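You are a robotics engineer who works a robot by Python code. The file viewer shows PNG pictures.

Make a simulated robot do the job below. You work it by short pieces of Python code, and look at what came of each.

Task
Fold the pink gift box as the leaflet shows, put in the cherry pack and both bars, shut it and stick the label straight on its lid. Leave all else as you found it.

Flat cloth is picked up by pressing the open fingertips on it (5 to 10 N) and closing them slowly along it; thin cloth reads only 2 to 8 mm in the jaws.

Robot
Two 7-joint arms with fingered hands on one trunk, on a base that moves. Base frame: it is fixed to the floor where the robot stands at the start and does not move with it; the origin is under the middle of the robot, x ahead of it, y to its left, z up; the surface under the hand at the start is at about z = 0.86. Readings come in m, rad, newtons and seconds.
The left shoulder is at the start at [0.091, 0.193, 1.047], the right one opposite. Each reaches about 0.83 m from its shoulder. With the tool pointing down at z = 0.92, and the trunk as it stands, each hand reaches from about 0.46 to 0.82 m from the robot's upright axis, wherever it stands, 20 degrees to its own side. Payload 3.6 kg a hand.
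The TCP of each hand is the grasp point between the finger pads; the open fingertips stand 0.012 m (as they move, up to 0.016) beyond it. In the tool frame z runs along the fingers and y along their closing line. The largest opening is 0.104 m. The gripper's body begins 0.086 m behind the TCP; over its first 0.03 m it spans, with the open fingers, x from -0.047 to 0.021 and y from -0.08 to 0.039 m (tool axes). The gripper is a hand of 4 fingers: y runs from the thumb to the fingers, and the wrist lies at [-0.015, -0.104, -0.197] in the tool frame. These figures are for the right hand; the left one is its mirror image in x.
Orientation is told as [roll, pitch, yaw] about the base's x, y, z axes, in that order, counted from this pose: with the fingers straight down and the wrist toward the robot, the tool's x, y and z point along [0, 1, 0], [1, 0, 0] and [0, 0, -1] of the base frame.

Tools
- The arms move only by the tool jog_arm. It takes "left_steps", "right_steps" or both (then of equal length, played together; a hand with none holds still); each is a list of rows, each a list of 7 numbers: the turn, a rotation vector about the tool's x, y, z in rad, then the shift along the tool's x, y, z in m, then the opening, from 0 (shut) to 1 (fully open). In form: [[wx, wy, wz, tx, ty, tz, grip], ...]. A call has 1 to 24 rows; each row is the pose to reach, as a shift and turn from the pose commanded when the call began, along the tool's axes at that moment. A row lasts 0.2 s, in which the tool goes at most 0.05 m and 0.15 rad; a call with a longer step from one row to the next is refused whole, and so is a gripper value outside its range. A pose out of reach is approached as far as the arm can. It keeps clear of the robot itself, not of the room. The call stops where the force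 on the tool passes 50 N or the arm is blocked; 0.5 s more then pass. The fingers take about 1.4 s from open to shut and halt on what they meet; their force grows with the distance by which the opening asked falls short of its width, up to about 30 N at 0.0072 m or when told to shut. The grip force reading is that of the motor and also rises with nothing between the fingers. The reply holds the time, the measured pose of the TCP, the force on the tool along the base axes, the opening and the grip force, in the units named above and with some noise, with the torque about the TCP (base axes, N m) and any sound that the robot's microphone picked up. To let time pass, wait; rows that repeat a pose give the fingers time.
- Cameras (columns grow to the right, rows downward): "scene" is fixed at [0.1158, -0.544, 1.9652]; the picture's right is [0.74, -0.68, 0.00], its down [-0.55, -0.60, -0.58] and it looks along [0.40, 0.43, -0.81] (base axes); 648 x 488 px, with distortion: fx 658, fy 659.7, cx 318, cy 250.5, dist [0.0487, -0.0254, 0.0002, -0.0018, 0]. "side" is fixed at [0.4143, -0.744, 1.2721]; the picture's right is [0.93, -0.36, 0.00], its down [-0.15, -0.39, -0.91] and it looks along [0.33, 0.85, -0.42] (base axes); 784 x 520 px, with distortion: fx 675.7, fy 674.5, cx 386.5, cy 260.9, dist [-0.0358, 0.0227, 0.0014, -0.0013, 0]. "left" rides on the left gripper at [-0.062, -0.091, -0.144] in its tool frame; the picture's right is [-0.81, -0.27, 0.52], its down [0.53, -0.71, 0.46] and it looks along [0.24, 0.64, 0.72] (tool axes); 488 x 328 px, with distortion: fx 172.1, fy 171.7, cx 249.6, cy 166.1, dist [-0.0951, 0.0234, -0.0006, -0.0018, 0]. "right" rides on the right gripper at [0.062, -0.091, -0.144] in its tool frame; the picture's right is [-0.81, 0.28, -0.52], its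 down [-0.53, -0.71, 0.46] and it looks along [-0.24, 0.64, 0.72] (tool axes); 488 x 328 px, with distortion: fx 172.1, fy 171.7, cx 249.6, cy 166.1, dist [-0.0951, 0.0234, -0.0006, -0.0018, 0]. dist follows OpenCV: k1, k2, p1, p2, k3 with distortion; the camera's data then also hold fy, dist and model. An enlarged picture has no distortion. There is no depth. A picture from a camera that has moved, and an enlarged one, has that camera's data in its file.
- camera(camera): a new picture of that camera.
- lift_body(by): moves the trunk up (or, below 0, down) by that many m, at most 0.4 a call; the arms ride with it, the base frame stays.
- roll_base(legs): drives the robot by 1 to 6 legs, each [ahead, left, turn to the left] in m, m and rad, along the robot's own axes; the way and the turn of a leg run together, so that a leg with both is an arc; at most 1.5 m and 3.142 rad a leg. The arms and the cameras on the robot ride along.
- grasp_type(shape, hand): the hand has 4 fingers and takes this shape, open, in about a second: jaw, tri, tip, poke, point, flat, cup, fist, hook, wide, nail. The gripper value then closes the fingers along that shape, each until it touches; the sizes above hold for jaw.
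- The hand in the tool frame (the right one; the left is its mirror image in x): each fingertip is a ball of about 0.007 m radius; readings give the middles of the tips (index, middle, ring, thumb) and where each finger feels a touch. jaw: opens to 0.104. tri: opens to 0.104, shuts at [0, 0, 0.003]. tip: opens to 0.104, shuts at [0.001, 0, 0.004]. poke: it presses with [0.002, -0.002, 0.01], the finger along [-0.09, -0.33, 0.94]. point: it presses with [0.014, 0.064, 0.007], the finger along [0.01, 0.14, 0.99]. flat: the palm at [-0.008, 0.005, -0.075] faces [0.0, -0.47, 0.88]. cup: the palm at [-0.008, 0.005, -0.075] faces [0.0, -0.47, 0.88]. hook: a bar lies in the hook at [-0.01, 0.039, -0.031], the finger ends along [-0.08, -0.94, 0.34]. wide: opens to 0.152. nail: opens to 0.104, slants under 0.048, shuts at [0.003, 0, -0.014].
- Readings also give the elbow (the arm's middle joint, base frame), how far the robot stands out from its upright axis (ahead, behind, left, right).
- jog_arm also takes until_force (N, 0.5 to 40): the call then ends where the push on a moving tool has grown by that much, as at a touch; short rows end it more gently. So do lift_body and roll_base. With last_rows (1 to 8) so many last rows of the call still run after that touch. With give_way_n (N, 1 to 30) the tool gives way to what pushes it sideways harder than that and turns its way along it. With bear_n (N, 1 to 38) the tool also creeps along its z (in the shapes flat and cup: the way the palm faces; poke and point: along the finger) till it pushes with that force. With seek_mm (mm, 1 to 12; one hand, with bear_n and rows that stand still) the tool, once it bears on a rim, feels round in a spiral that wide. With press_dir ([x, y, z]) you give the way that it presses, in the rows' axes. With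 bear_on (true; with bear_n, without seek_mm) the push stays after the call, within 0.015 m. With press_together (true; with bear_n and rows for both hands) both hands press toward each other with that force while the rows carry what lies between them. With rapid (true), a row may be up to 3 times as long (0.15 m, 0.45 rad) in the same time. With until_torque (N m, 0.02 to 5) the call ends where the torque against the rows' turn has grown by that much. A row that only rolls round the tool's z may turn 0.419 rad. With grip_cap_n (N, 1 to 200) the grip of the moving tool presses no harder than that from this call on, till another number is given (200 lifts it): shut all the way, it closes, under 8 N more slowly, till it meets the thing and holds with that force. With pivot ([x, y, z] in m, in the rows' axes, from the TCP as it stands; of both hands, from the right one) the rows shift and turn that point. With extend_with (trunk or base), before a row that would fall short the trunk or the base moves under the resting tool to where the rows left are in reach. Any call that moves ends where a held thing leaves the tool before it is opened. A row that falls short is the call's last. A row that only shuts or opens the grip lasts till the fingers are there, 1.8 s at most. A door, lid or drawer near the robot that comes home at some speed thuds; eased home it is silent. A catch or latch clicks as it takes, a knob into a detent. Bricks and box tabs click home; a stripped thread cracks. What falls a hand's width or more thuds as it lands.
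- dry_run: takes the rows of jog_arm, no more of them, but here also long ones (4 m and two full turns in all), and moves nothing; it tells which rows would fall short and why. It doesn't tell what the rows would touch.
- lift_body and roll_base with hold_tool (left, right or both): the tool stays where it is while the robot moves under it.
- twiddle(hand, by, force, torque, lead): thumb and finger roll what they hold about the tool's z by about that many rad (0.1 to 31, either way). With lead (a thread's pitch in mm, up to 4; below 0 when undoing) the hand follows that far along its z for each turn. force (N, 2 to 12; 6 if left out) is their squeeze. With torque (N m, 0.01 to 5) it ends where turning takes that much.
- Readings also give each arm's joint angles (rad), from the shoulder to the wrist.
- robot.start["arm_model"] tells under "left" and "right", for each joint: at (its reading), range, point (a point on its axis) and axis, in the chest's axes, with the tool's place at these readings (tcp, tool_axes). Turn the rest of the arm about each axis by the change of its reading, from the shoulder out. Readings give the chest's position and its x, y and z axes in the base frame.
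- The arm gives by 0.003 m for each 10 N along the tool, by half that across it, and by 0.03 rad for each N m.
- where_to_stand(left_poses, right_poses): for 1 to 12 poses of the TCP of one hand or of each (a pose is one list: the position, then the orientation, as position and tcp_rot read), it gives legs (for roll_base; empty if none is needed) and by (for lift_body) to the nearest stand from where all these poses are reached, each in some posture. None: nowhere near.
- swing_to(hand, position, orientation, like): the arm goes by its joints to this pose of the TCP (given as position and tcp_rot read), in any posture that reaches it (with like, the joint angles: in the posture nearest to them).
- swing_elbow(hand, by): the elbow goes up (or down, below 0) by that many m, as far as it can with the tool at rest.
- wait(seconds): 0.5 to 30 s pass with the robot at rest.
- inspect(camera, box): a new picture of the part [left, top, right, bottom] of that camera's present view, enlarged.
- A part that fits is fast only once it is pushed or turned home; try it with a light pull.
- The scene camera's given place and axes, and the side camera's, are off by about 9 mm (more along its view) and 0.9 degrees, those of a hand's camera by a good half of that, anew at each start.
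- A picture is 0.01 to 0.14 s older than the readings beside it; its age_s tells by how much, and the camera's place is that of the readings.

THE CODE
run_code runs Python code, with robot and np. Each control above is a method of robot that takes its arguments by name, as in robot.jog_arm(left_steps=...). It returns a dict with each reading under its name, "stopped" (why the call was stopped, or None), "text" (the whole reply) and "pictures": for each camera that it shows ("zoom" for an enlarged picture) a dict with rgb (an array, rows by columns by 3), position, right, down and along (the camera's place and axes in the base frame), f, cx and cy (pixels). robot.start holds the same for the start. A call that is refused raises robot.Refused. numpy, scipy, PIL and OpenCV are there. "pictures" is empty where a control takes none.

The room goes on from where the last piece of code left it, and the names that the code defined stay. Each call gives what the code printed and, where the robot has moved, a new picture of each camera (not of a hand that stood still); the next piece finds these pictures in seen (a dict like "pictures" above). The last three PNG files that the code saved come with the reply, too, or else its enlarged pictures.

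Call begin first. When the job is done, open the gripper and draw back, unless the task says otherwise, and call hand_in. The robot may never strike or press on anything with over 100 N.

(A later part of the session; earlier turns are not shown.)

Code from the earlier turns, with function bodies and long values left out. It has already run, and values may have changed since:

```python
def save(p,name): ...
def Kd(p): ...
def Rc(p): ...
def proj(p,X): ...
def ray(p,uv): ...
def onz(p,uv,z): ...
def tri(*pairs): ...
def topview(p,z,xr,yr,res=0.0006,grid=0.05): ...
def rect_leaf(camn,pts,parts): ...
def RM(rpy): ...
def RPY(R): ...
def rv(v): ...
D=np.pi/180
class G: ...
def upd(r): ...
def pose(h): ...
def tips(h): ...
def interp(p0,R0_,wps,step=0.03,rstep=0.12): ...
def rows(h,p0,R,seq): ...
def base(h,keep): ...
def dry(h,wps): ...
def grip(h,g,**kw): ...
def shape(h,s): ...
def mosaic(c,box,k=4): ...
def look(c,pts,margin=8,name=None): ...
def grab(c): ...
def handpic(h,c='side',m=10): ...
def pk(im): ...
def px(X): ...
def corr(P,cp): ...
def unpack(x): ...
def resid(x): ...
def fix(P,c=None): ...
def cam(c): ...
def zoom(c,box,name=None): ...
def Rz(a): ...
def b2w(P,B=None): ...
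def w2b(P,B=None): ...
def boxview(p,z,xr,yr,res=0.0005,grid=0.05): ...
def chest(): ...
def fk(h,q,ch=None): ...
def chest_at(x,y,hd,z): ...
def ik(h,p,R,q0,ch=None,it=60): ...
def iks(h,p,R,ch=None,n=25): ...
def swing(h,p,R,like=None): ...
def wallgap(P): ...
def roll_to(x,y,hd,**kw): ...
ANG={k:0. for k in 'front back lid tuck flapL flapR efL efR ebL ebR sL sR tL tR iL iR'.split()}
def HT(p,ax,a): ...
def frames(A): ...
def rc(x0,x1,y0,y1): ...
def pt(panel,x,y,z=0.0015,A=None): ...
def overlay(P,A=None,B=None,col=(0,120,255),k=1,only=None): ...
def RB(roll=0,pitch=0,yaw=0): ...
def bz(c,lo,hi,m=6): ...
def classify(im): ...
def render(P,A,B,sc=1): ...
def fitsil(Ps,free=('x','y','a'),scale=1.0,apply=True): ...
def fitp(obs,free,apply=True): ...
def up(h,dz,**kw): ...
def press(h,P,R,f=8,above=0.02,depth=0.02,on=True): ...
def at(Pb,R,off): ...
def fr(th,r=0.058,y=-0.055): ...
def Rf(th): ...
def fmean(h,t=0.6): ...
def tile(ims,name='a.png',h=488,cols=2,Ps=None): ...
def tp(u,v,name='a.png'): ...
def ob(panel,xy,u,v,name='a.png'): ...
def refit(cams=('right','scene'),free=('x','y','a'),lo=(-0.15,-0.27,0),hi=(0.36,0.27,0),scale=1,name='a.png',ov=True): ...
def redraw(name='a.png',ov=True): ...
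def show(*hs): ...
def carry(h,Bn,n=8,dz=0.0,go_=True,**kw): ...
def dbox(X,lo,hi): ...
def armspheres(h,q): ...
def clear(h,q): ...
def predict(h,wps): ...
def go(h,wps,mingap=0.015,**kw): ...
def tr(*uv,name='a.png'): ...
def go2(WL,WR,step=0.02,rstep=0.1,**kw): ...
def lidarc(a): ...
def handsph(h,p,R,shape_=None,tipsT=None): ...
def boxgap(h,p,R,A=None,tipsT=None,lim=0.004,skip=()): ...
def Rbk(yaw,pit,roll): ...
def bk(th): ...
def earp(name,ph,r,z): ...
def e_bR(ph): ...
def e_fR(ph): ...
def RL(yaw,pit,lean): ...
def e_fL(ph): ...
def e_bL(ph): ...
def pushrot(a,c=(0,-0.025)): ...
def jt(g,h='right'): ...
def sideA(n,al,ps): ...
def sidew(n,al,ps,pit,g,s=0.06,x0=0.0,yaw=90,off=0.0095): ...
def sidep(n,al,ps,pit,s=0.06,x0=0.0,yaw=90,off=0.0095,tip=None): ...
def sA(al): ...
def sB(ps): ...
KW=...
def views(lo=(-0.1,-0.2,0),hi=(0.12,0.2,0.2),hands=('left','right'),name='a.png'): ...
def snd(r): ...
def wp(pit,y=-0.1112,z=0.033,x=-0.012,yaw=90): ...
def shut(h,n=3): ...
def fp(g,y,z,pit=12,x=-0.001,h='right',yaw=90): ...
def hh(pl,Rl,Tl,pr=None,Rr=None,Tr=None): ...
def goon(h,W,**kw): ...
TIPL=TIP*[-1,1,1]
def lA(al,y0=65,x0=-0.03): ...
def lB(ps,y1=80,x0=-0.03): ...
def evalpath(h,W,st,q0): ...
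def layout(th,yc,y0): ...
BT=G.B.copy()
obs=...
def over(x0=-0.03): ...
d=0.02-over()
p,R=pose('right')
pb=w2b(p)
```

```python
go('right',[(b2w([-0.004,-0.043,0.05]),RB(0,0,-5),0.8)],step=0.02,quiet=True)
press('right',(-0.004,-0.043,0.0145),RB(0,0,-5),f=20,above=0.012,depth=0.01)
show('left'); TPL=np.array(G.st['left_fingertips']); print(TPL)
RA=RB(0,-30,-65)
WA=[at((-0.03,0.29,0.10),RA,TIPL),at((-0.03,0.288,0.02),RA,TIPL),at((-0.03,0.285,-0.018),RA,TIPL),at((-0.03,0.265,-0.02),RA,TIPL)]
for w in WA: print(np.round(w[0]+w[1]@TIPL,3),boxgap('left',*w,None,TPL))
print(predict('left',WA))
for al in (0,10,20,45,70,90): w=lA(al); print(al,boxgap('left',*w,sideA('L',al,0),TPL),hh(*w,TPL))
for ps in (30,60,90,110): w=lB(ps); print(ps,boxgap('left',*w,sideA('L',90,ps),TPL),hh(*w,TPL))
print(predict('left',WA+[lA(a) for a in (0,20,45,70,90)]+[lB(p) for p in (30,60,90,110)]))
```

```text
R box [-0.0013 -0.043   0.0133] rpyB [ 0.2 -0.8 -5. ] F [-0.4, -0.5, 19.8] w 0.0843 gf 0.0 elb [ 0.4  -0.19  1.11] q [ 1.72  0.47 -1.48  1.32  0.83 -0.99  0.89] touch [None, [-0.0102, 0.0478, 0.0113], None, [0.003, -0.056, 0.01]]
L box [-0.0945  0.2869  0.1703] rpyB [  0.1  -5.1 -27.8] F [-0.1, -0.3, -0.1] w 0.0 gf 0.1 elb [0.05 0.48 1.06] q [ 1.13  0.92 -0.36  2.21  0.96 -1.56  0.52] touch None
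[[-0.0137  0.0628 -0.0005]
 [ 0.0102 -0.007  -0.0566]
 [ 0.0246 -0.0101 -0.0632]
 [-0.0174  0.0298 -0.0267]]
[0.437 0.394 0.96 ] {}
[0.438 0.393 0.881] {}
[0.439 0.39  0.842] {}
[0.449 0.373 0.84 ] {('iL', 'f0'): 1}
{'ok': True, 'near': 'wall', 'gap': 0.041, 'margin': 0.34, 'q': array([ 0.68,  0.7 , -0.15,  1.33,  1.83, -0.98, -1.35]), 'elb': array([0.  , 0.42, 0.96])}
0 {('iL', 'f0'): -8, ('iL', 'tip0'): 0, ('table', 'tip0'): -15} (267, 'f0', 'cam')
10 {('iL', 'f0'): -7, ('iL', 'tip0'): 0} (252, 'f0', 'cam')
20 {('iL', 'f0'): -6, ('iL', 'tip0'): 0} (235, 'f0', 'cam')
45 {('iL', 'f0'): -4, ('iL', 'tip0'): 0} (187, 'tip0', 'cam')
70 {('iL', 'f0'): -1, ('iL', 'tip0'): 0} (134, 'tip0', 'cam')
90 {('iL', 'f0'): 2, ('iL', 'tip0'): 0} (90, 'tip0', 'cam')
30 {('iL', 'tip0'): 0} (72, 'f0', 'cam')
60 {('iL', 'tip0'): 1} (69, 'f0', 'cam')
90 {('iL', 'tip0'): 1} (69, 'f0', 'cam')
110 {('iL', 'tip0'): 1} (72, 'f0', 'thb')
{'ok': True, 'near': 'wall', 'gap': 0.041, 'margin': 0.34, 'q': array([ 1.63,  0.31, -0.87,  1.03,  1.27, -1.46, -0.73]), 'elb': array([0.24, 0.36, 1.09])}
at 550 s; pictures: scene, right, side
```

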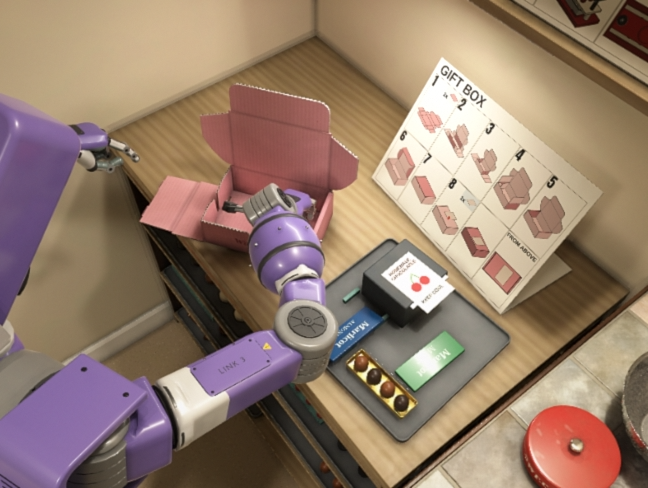

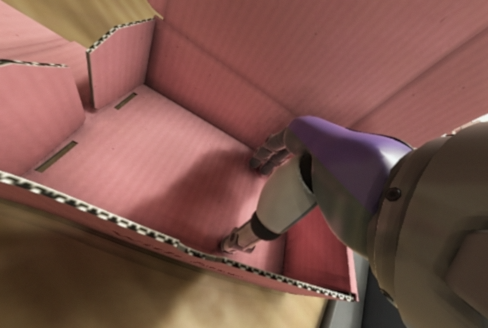

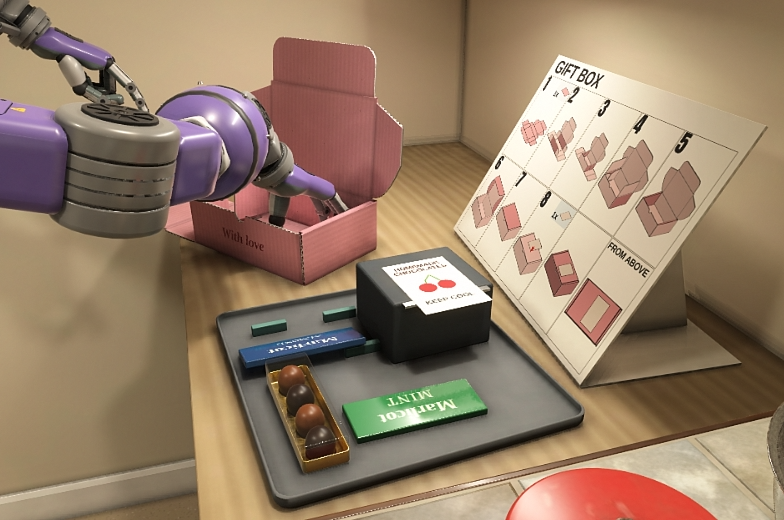

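```python
go('left',WA[:2],step=0.03,rstep=0.12)
go('left',WA[2:],step=0.006,until_force=4)
go('left',[lA(0),lA(8),lA(20)],step=0.006,until_force=8)
show('right')
ANG['sL']=22
L=views(lo=(-0.1,-0.1,0),hi=(0.12,0.33,0.2)); redraw()
```

```text
L box [-0.037   0.3422 -0.0129] rpyB [  0.1 -30.1 -65.1] F [0.7, -0.7, -0.2] w 0.0 gf 0.0 elb [-0.    0.43  0.97] q [ 0.68  0.74 -0.07  1.38  1.82 -1.06 -1.27] touch None
L box [-0.0426  0.3212 -0.0508] rpyB [  0.1 -30.1 -65.1] F [-0.1, -0.4, 0.1] w 0.0959 gf 0.0 elb [0.   0.41 0.96] q [ 0.67  0.67 -0.1   1.34  1.79 -1.02 -1.35] touch None
L box [-0.0418  0.3069  0.0113] rpyB [ -0.2 -27.6 -64.7] F [0.4, -0.4, -1.1] w 0.0959 gf 0.1 elb [0.   0.44 0.98] q [ 0.71  0.78 -0.15  1.54  1.72 -0.99 -1.06] touch [[-0.0164, 0.0657, -0.0223], None, None, None]
R box [-0.0011 -0.0426  0.0132] rpyB [ 0.2 -0.6 -5. ] F [-0.1, -0.4, 19.6] w 0.0826 gf 2.9 elb [ 0.4  -0.19  1.11] q [ 1.72  0.47 -1.48  1.32  0.83 -0.99  0.89] touch [[0.0089, 0.0497, 0.0113], [-0.0098, 0.0476, 0.0108], None, [0.0033, -0.0554, 0.0104]]
at 560 s; pictures: scene, left, side, a.png
```

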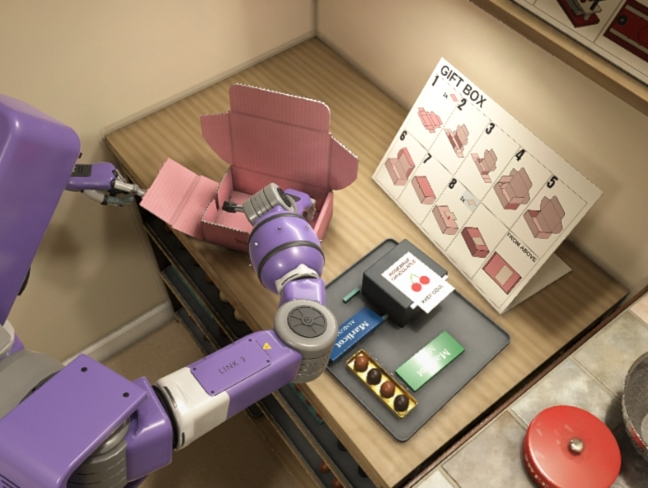

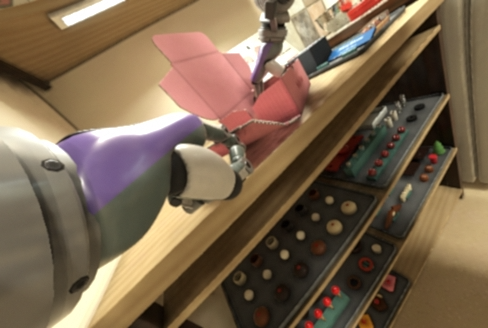

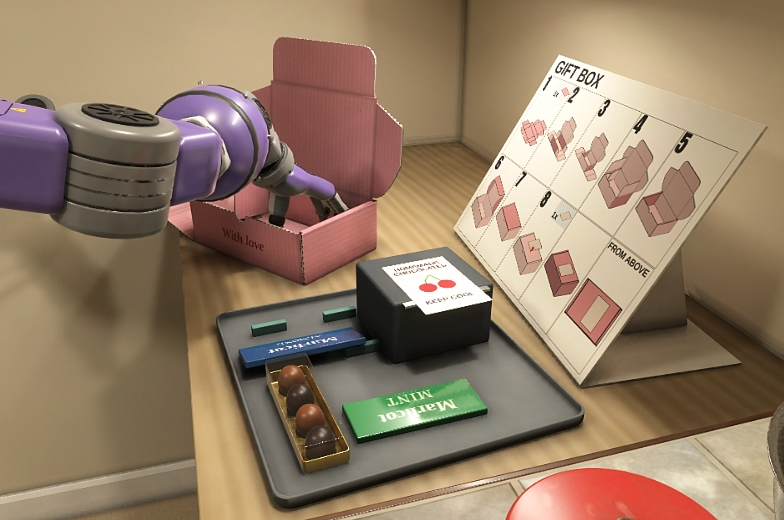

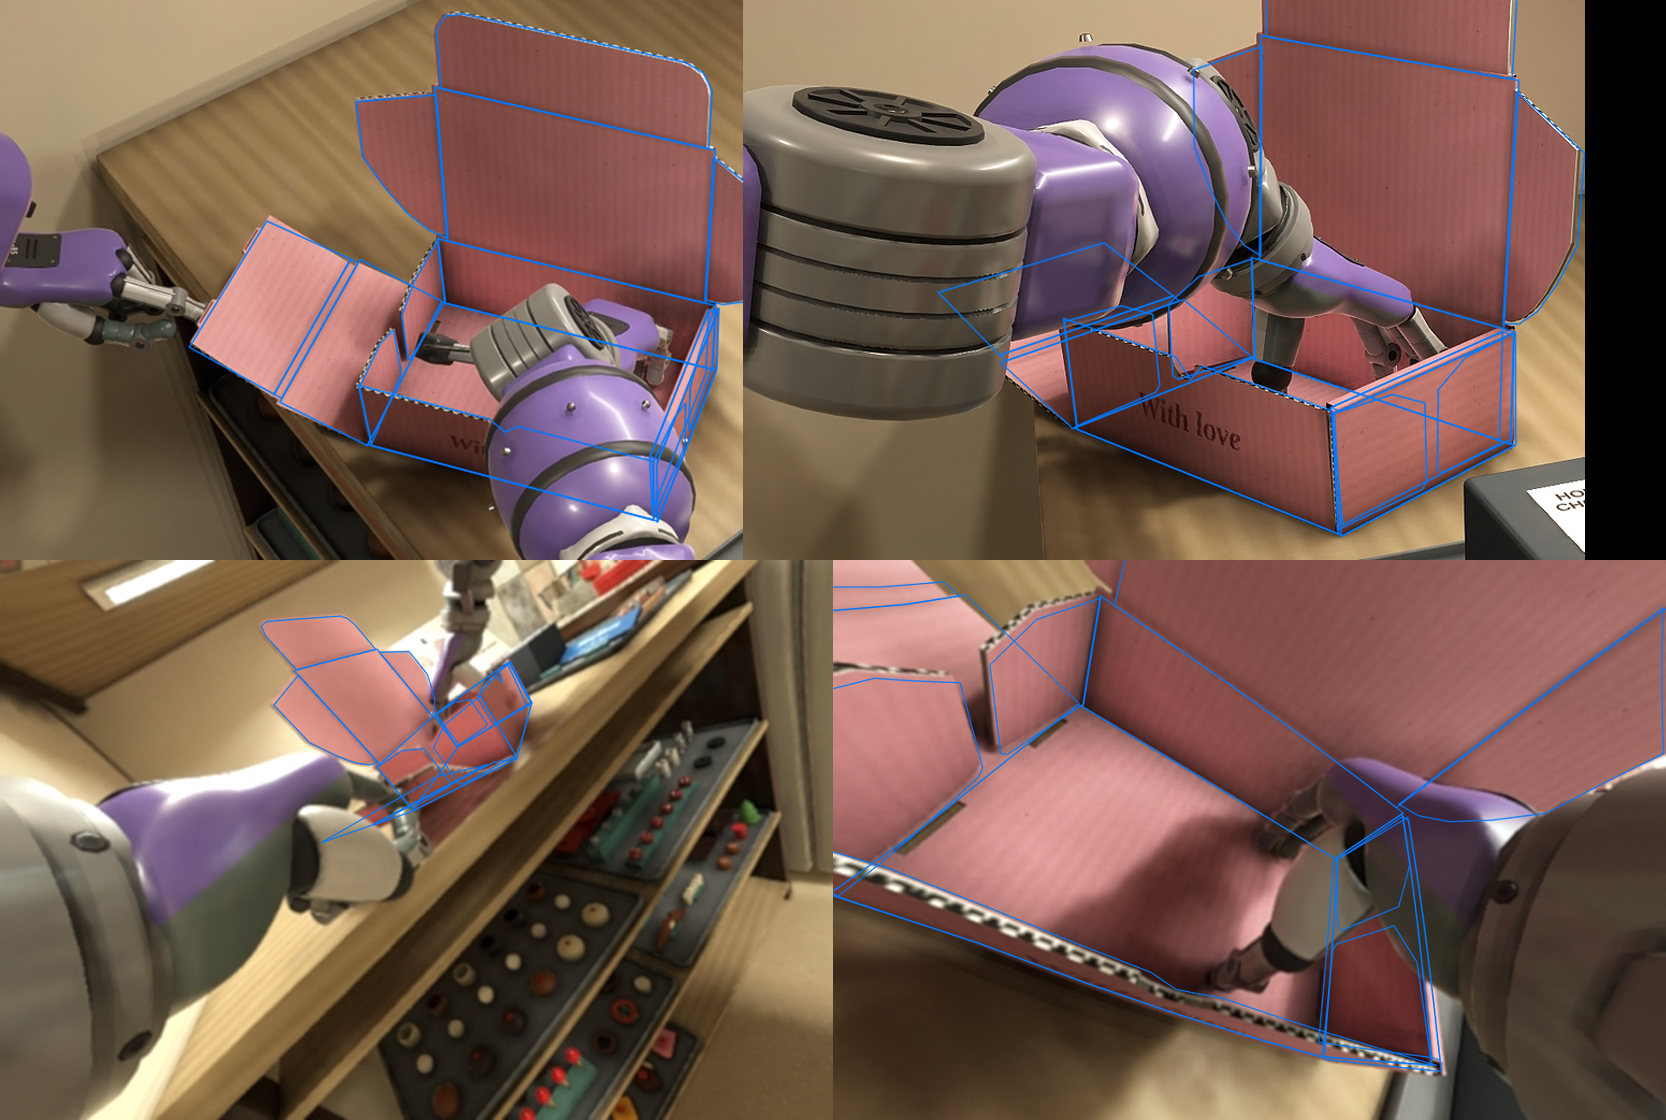

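```python
go('left',[lA(a) for a in (32,45,58,70,80,90)],step=0.007,until_force=10)
show('right')
ANG['sL']=88
L=views(lo=(-0.1,-0.1,0),hi=(0.12,0.25,0.2)); redraw()
```

```text
L box [-0.0262  0.1872  0.1278] rpyB [  0.3 -12.  -79.9] F [-0.4, 1.5, 0.9] w 0.0959 gf 0.0 elb [0.14 0.43 1.05] q [ 1.35  0.62 -0.53  1.48  1.46 -1.37 -0.68] touch [[-0.0192, 0.0688, 0.0045], None, None, None]
R box [-0.001  -0.0427  0.013 ] rpyB [ 0.2 -0.5 -5. ] F [1.3, -0.3, 20.0] w 0.0818 gf 0.6 elb [ 0.4  -0.19  1.11] q [ 1.72  0.47 -1.48  1.32  0.83 -0.99  0.89] touch [None, [-0.0102, 0.0477, 0.0113], None, [0.0035, -0.0565, 0.0097]]
at 568 s; pictures: scene, left, side, a.png
```

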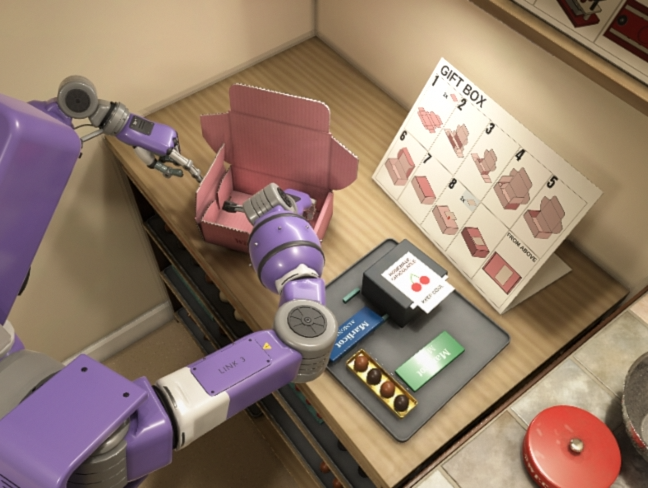

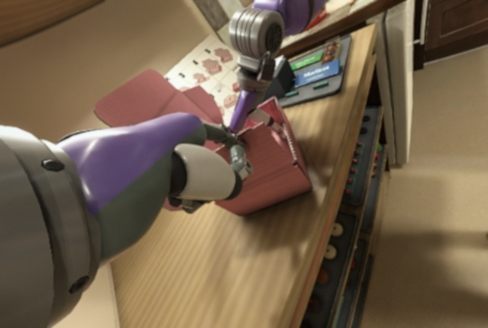

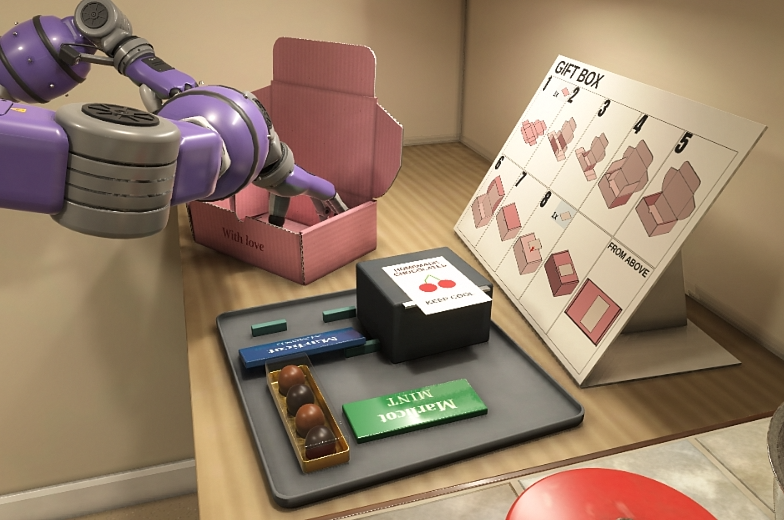

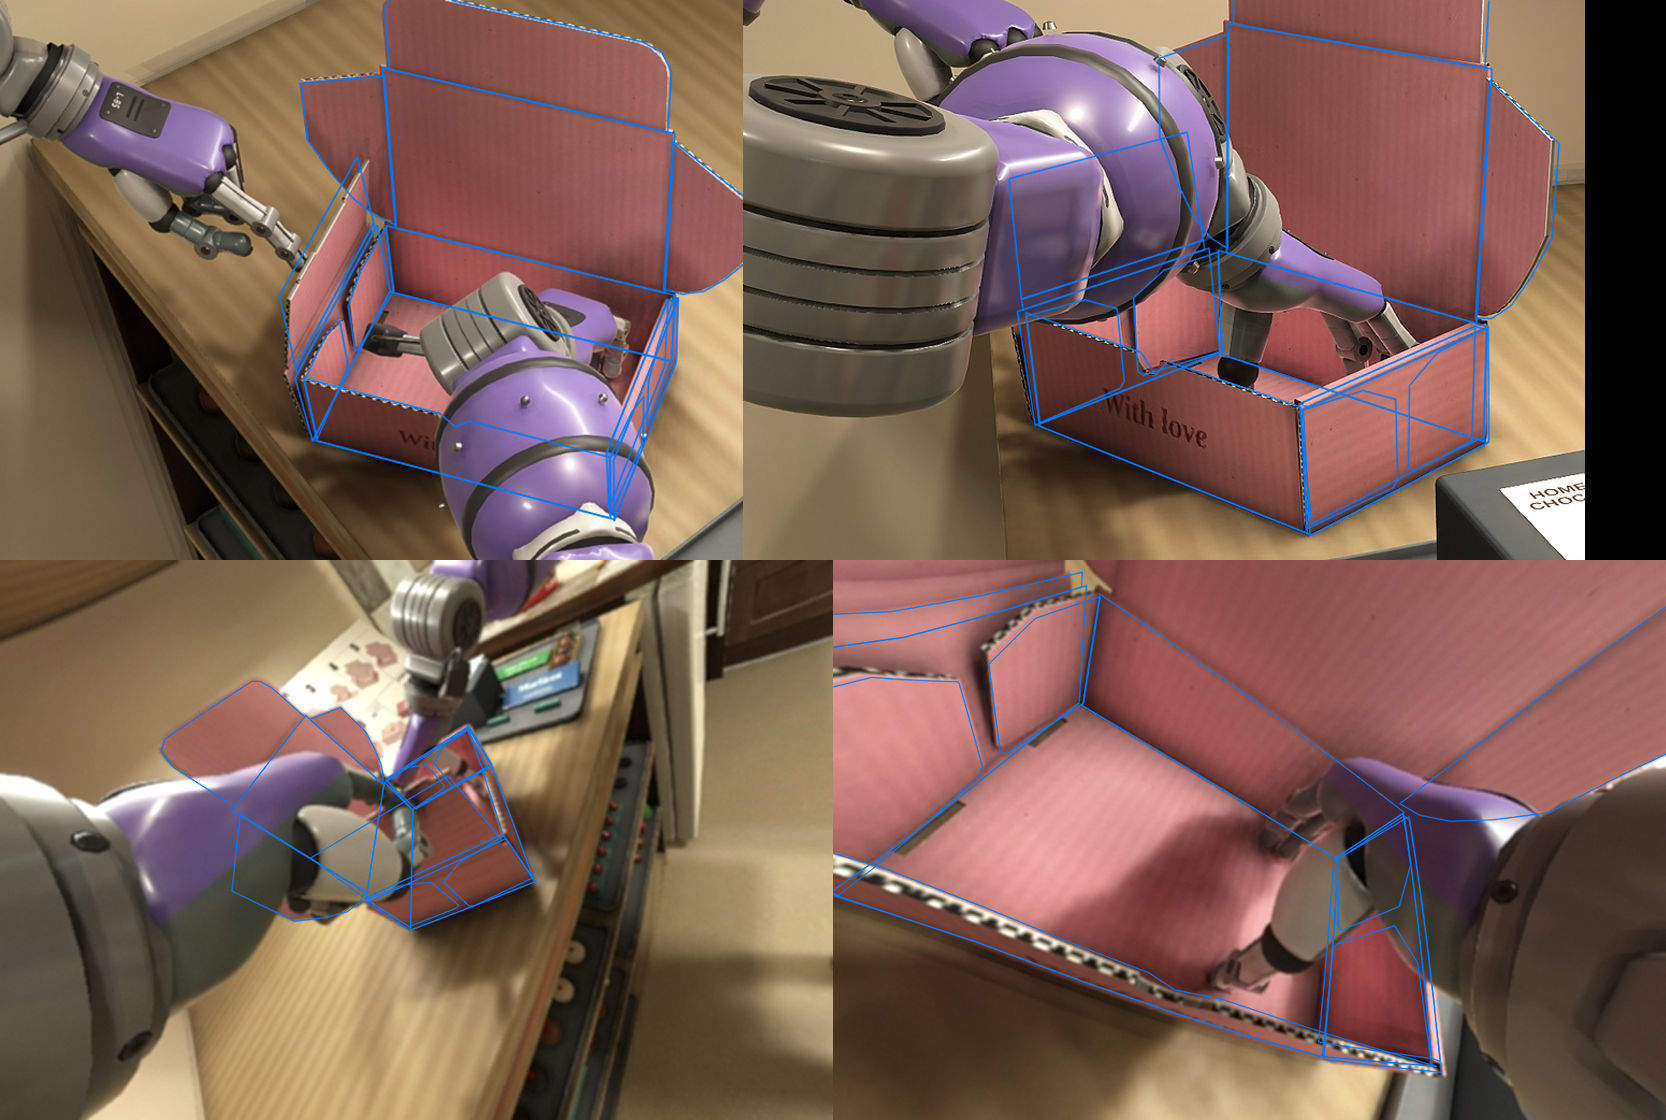

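```python
go('left',[lB(a) for a in (15,30,45,60,75,90,100,108)],step=0.006,until_force=12)
show('right')
ANG.update(sL=88,tL=54,iL=54)
L=views(lo=(-0.1,-0.1,0),hi=(0.12,0.25,0.2)); redraw()
```

```text
L box [-0.0021  0.1181  0.0783] rpyB [ -0.3   8.  -85.2] F [0.8, -0.5, 2.1] w 0.0 gf 0.1 elb [0.24 0.36 1.09] q [ 1.61  0.3  -0.81  1.03  1.24 -1.48 -0.74] touch [[-0.0141, 0.062, 0.0048], None, None, None]
R box [-0.0011 -0.0428  0.013 ] rpyB [ 0.2 -0.5 -5. ] F [0.7, 0.9, 19.4] w 0.0818 gf 1.1 elb [ 0.4  -0.19  1.11] q [ 1.72  0.47 -1.48  1.32  0.83 -0.99  0.89] touch [None, [-0.0093, 0.0482, 0.01], None, [0.0034, -0.0567, 0.0098]]
at 573 s; pictures: scene, left, side, a.png
```

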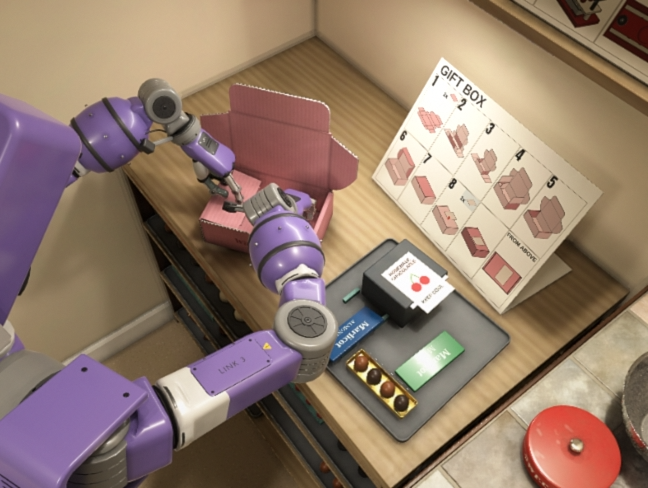

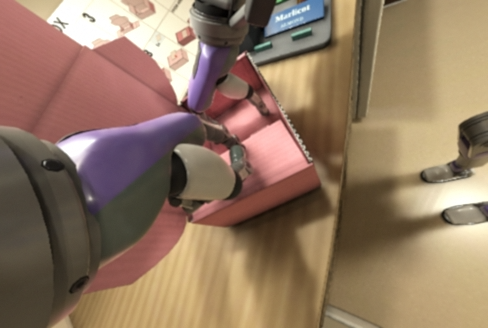

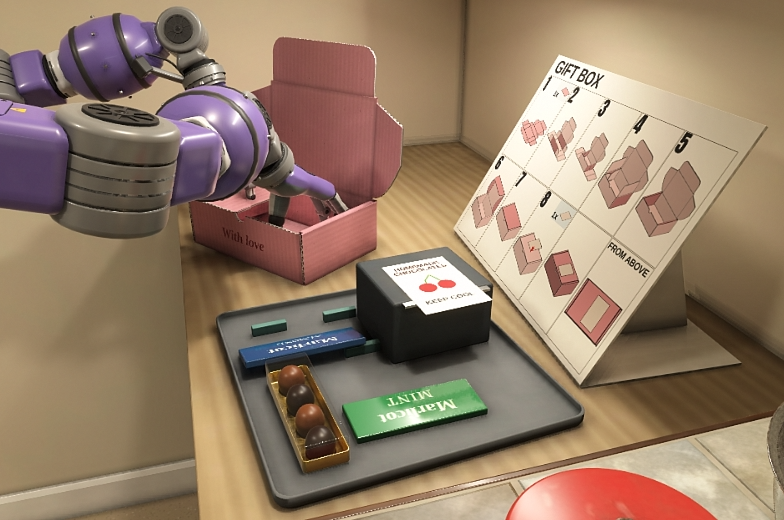

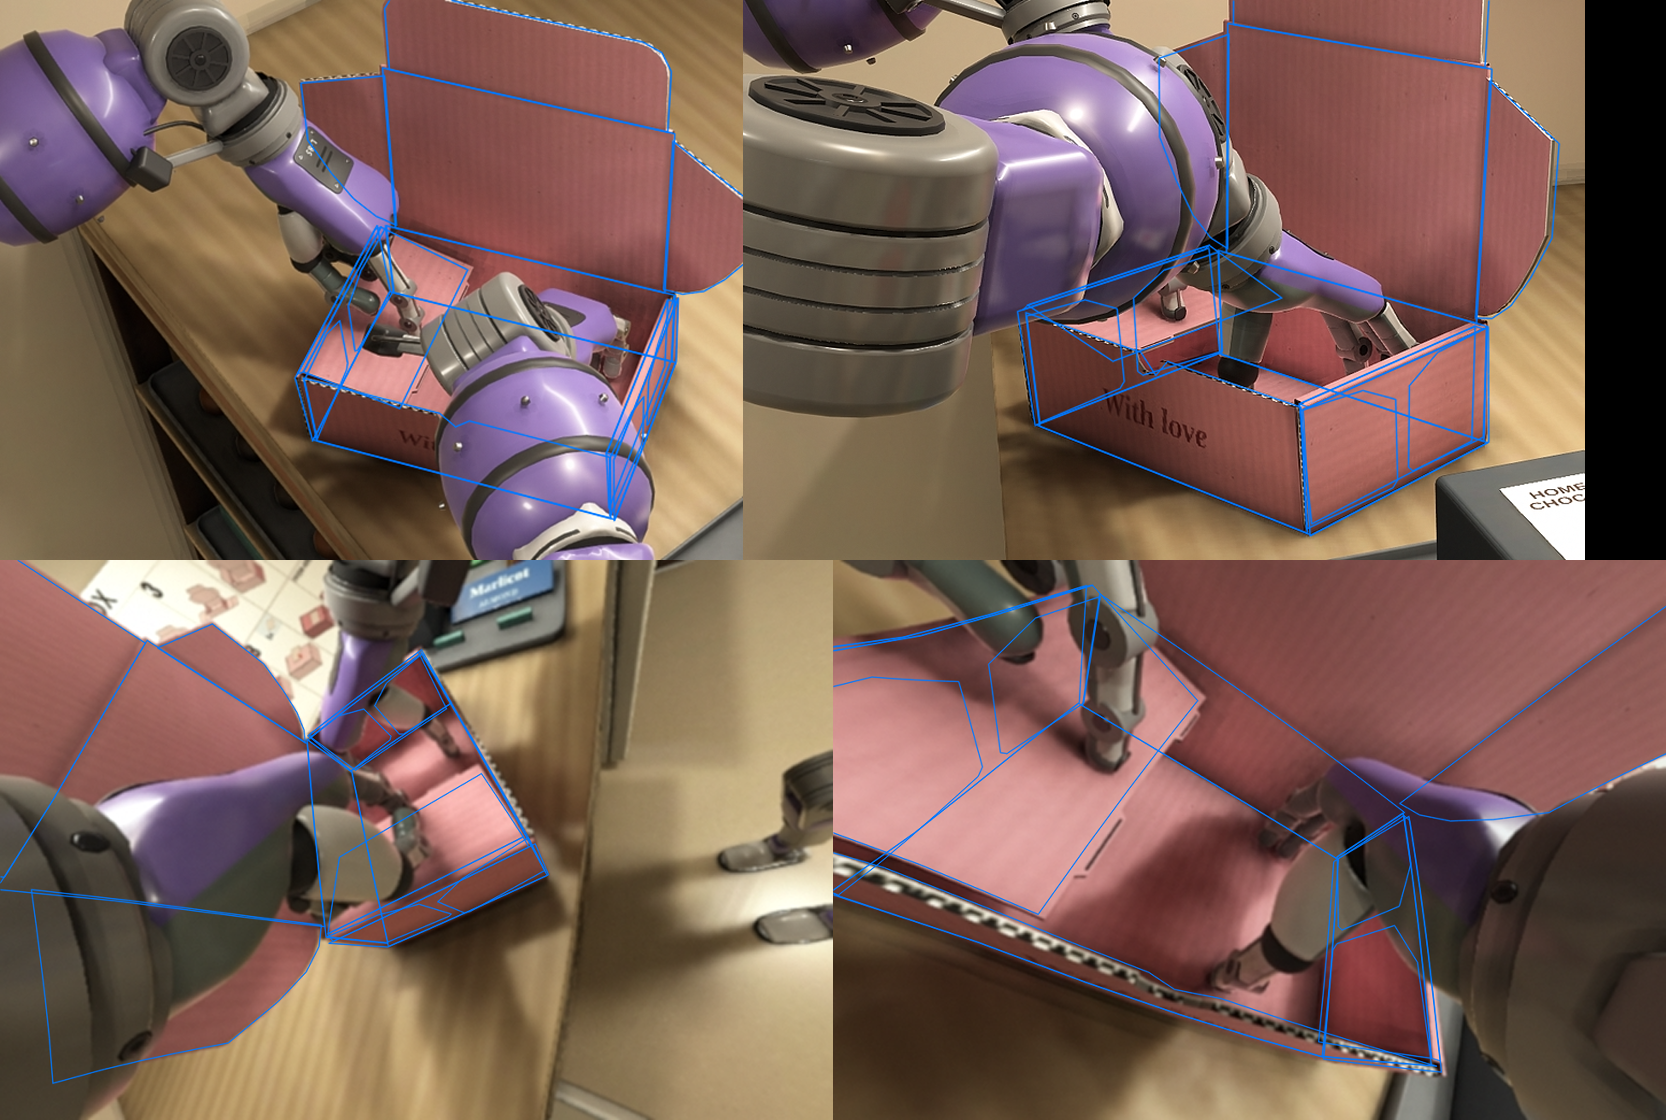

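```python
Wb=[sidep('L',al,ps,pit,0.056,x0=-0.008,yaw=86,tip=TIPL) for al,ps,pit in ((86,90,2),(76,72,-5),(64,56,-12),(54,44,-15))]
go('left',Wb,step=0.012)
p,R=pose('left')
go('left',[(b2w(w2b(p)+[0,0.03,0.03]),R)],step=0.02)
shape('left','jaw'); grip('left',0.75); show()
ANG.update(sL=65,tL=31,iL=31)
L=views(lo=(-0.1,-0.1,0),hi=(0.12,0.25,0.2)); redraw()
WL=[]
for al,ps,pit,g,s in KW:
    p,R,g=sidew('L',al,ps,pit,g,s,x0=-0.003); WL.append((p,R,g))
    print((al,ps),np.round(w2b(p),3),boxgap('left',p,R,sideA('L',al,ps),jt(g,'left')),hh(p,R,jt(g,'left')))
print(predict('left',WL))
```

```text
L box [0.0011 0.2235 0.1081] rpyB [ -0.2 -14.9 -85.9] F [-0.7, 0.1, 0.4] w 0.0958 gf 0.1 elb [0.15 0.43 1.06] q [ 1.38  0.6  -0.5   1.21  1.59 -1.44 -1.  ] touch None
L box [0.0018 0.2535 0.1388] rpyB [  0.2 -14.8 -86. ] F [-0.6, 0.1, 0.4] w 0.0958 gf 0.0 elb [0.14 0.44 1.07] q [ 1.42  0.65 -0.47  1.22  1.63 -1.51 -1.  ] touch None
L box [-0.      0.2536  0.1382] rpyB [  0.2 -14.8 -86. ] F [-0.3, -0.6, 0.9] w 0.0758 gf 0.1 elb [0.14 0.45 1.07] q [ 1.42  0.66 -0.46  1.22  1.63 -1.51 -1.  ] touch None
R box [-0.0011 -0.0427  0.013 ] rpyB [ 0.2 -0.5 -5. ] F [0.5, -1.0, 20.6] w 0.0818 gf 0.5 elb [ 0.4  -0.19  1.11] q [ 1.72  0.47 -1.48  1.32  0.83 -0.99  0.89] touch [None, [-0.0103, 0.0478, 0.0115], None, [0.0021, -0.0553, 0.0092]]
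(62, 55) [-0.014  0.178  0.117] {('iL', 'tip0'): 1, ('iL', 'tip1'): 0, ('iL', 'tip2'): 3} (101, 'f0', 'cam')
(75, 60) [-0.014  0.145  0.115] {('iL', 'tip0'): 1, ('iL', 'tip1'): 0, ('iL', 'tip2'): 4} (75, 'f0', 'cam')
(90, 60) [-0.014  0.113  0.106] {('iL', 'tip0'): 1, ('iL', 'tip1'): 1} (58, 'f0', 'cam')
(90, 90) [-0.014  0.101  0.081] {('iL', 'tip0'): 1, ('iL', 'tip1'): 0} (57, 'f0', 'cam')
(90, 115) [-0.014  0.096  0.062] {('iL', 'tip0'): 1, ('iL', 'tip1'): 0} (62, 'f0', 'cam')
(90, 135) [-0.014  0.098  0.05 ] {('iL', 'tip0'): 1, ('iL', 'tip1'): 1, ('iL', 'tip2'): 4} (63, 'palm', 'cam')
(90, 158) [-0.014  0.105  0.037] {('efL', 'tip3'): 3, ('sL', 'tip3'): 3, ('iL', 'tip0'): 1, ('iL', 'f1'): 3, ('iL', 'tip1'): 0, ('iL', 'tip2'): 3} (69, 'palm', 'cam')
(90, 180) [-0.014  0.112  0.03 ] {('efL', 'tip3'): 0, ('sL', 'tip3'): 0, ('iL', 'tip0'): 1, ('iL', 'f1'): 1, ('iL', 'tip1'): 1, ('iL', 'f2'): 3, ('iL', 'tip2'): 1} (76, 'palm', 'cam')
{'ok': True, 'near': 'wall', 'gap': 0.093, 'margin': 0.53, 'q': array([ 1.47,  0.33, -0.77,  1.07,  1.32, -1.36, -0.91]), 'elb': array([0.21, 0.36, 1.05])}
at 579 s; pictures: scene, left, side, a.png
```

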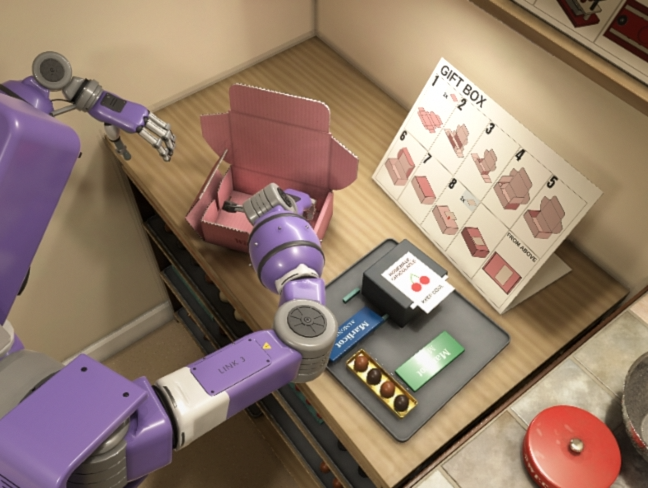

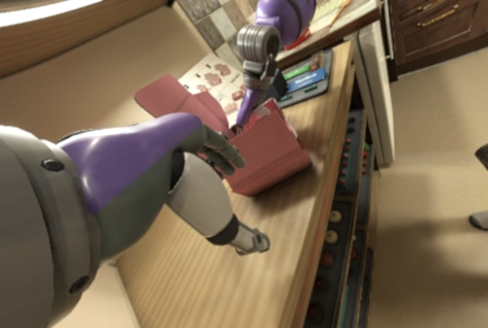

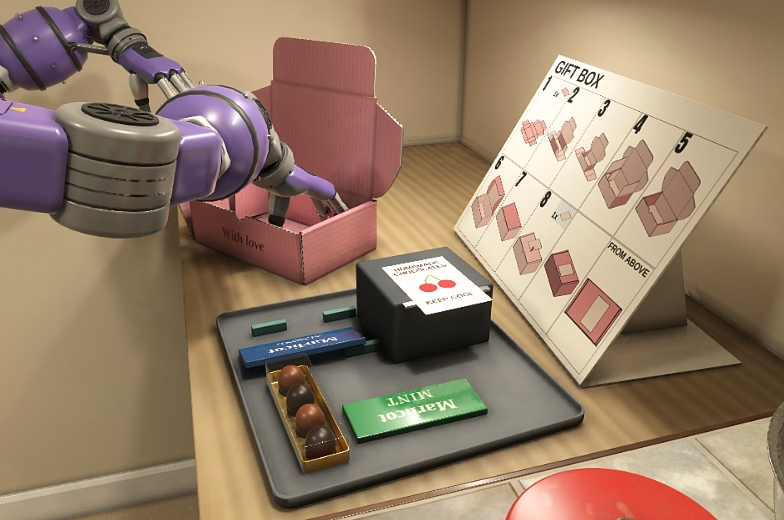

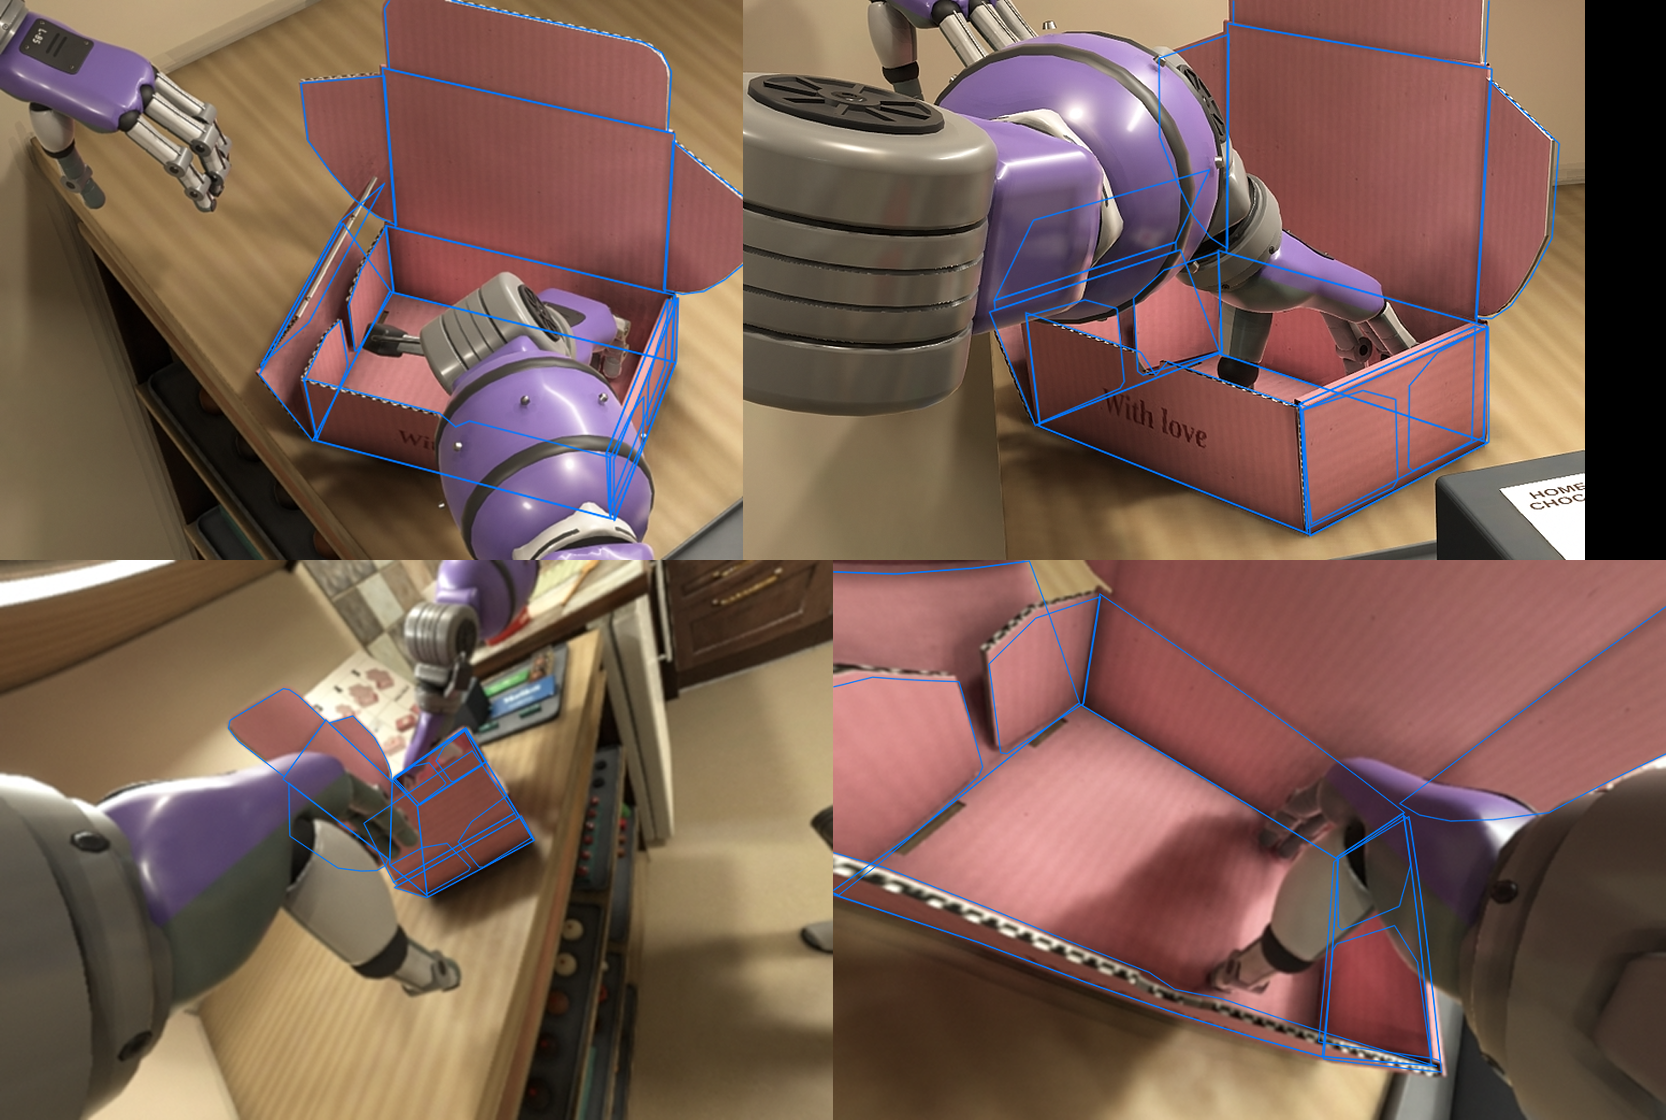

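```python
KW2=[(62,52,-18,.75,.057),(75,60,-18,.75,.057),(90,60,-18,.75,.057),(90,90,-15,.75,.056),(90,115,-8,.62,.056),(90,135,-4,.49,.056),(90,148,-4,.40,.055)]
WL=[sidew('L',al,ps,pit,g,s,x0=0.012) for al,ps,pit,g,s in KW2]
p,R,g=WL[0]
go('left',[(p+[0,0,0.022],R,g)],step=0.02,quiet=True)
go('left',WL[:4],step=0.008,rstep=0.06)
go('left',WL[4:],step=0.005,rstep=0.04,until_force=12)
show('right')
ANG.update(sL=89,tL=65,iL=83)
L=views(lo=(-0.1,-0.05,0),hi=(0.12,0.2,0.15)); redraw(ov=False)
```

```text
L box [0.0029 0.1027 0.0784] rpyB [  0.3 -15.1 -89.8] F [-0.8, -0.1, 0.9] w 0.0763 gf 0.0 elb [0.21 0.37 1.06] q [ 1.46  0.34 -0.62  1.03  1.49 -1.32 -1.03] touch [None, [0.0078, 0.0471, 0.0129], None, None]
L box [-0.0002  0.1016  0.0395] rpyB [ -0.3  -3.8 -89.9] F [-1.1, 0.8, 4.0] w 0.0405 gf 7.0 elb [0.23 0.35 1.06] q [ 1.5   0.28 -0.74  0.94  1.36 -1.34 -1.  ] touch [[-0.0058, 0.0222, 0.0065], None, [0.0276, 0.0212, 0.0042], [0.0006, -0.0179, 0.003]]
R box [-0.0012 -0.0426  0.013 ] rpyB [ 0.2 -0.5 -5. ] F [1.4, 0.0, 19.5] w 0.0819 gf 0.8 elb [ 0.4  -0.19  1.11] q [ 1.72  0.47 -1.48  1.31  0.83 -0.99  0.88] touch [None, [-0.0096, 0.0489, 0.0106], None, [0.0028, -0.0556, 0.0102]]
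at 587 s; pictures: scene, left, side, a.png
```

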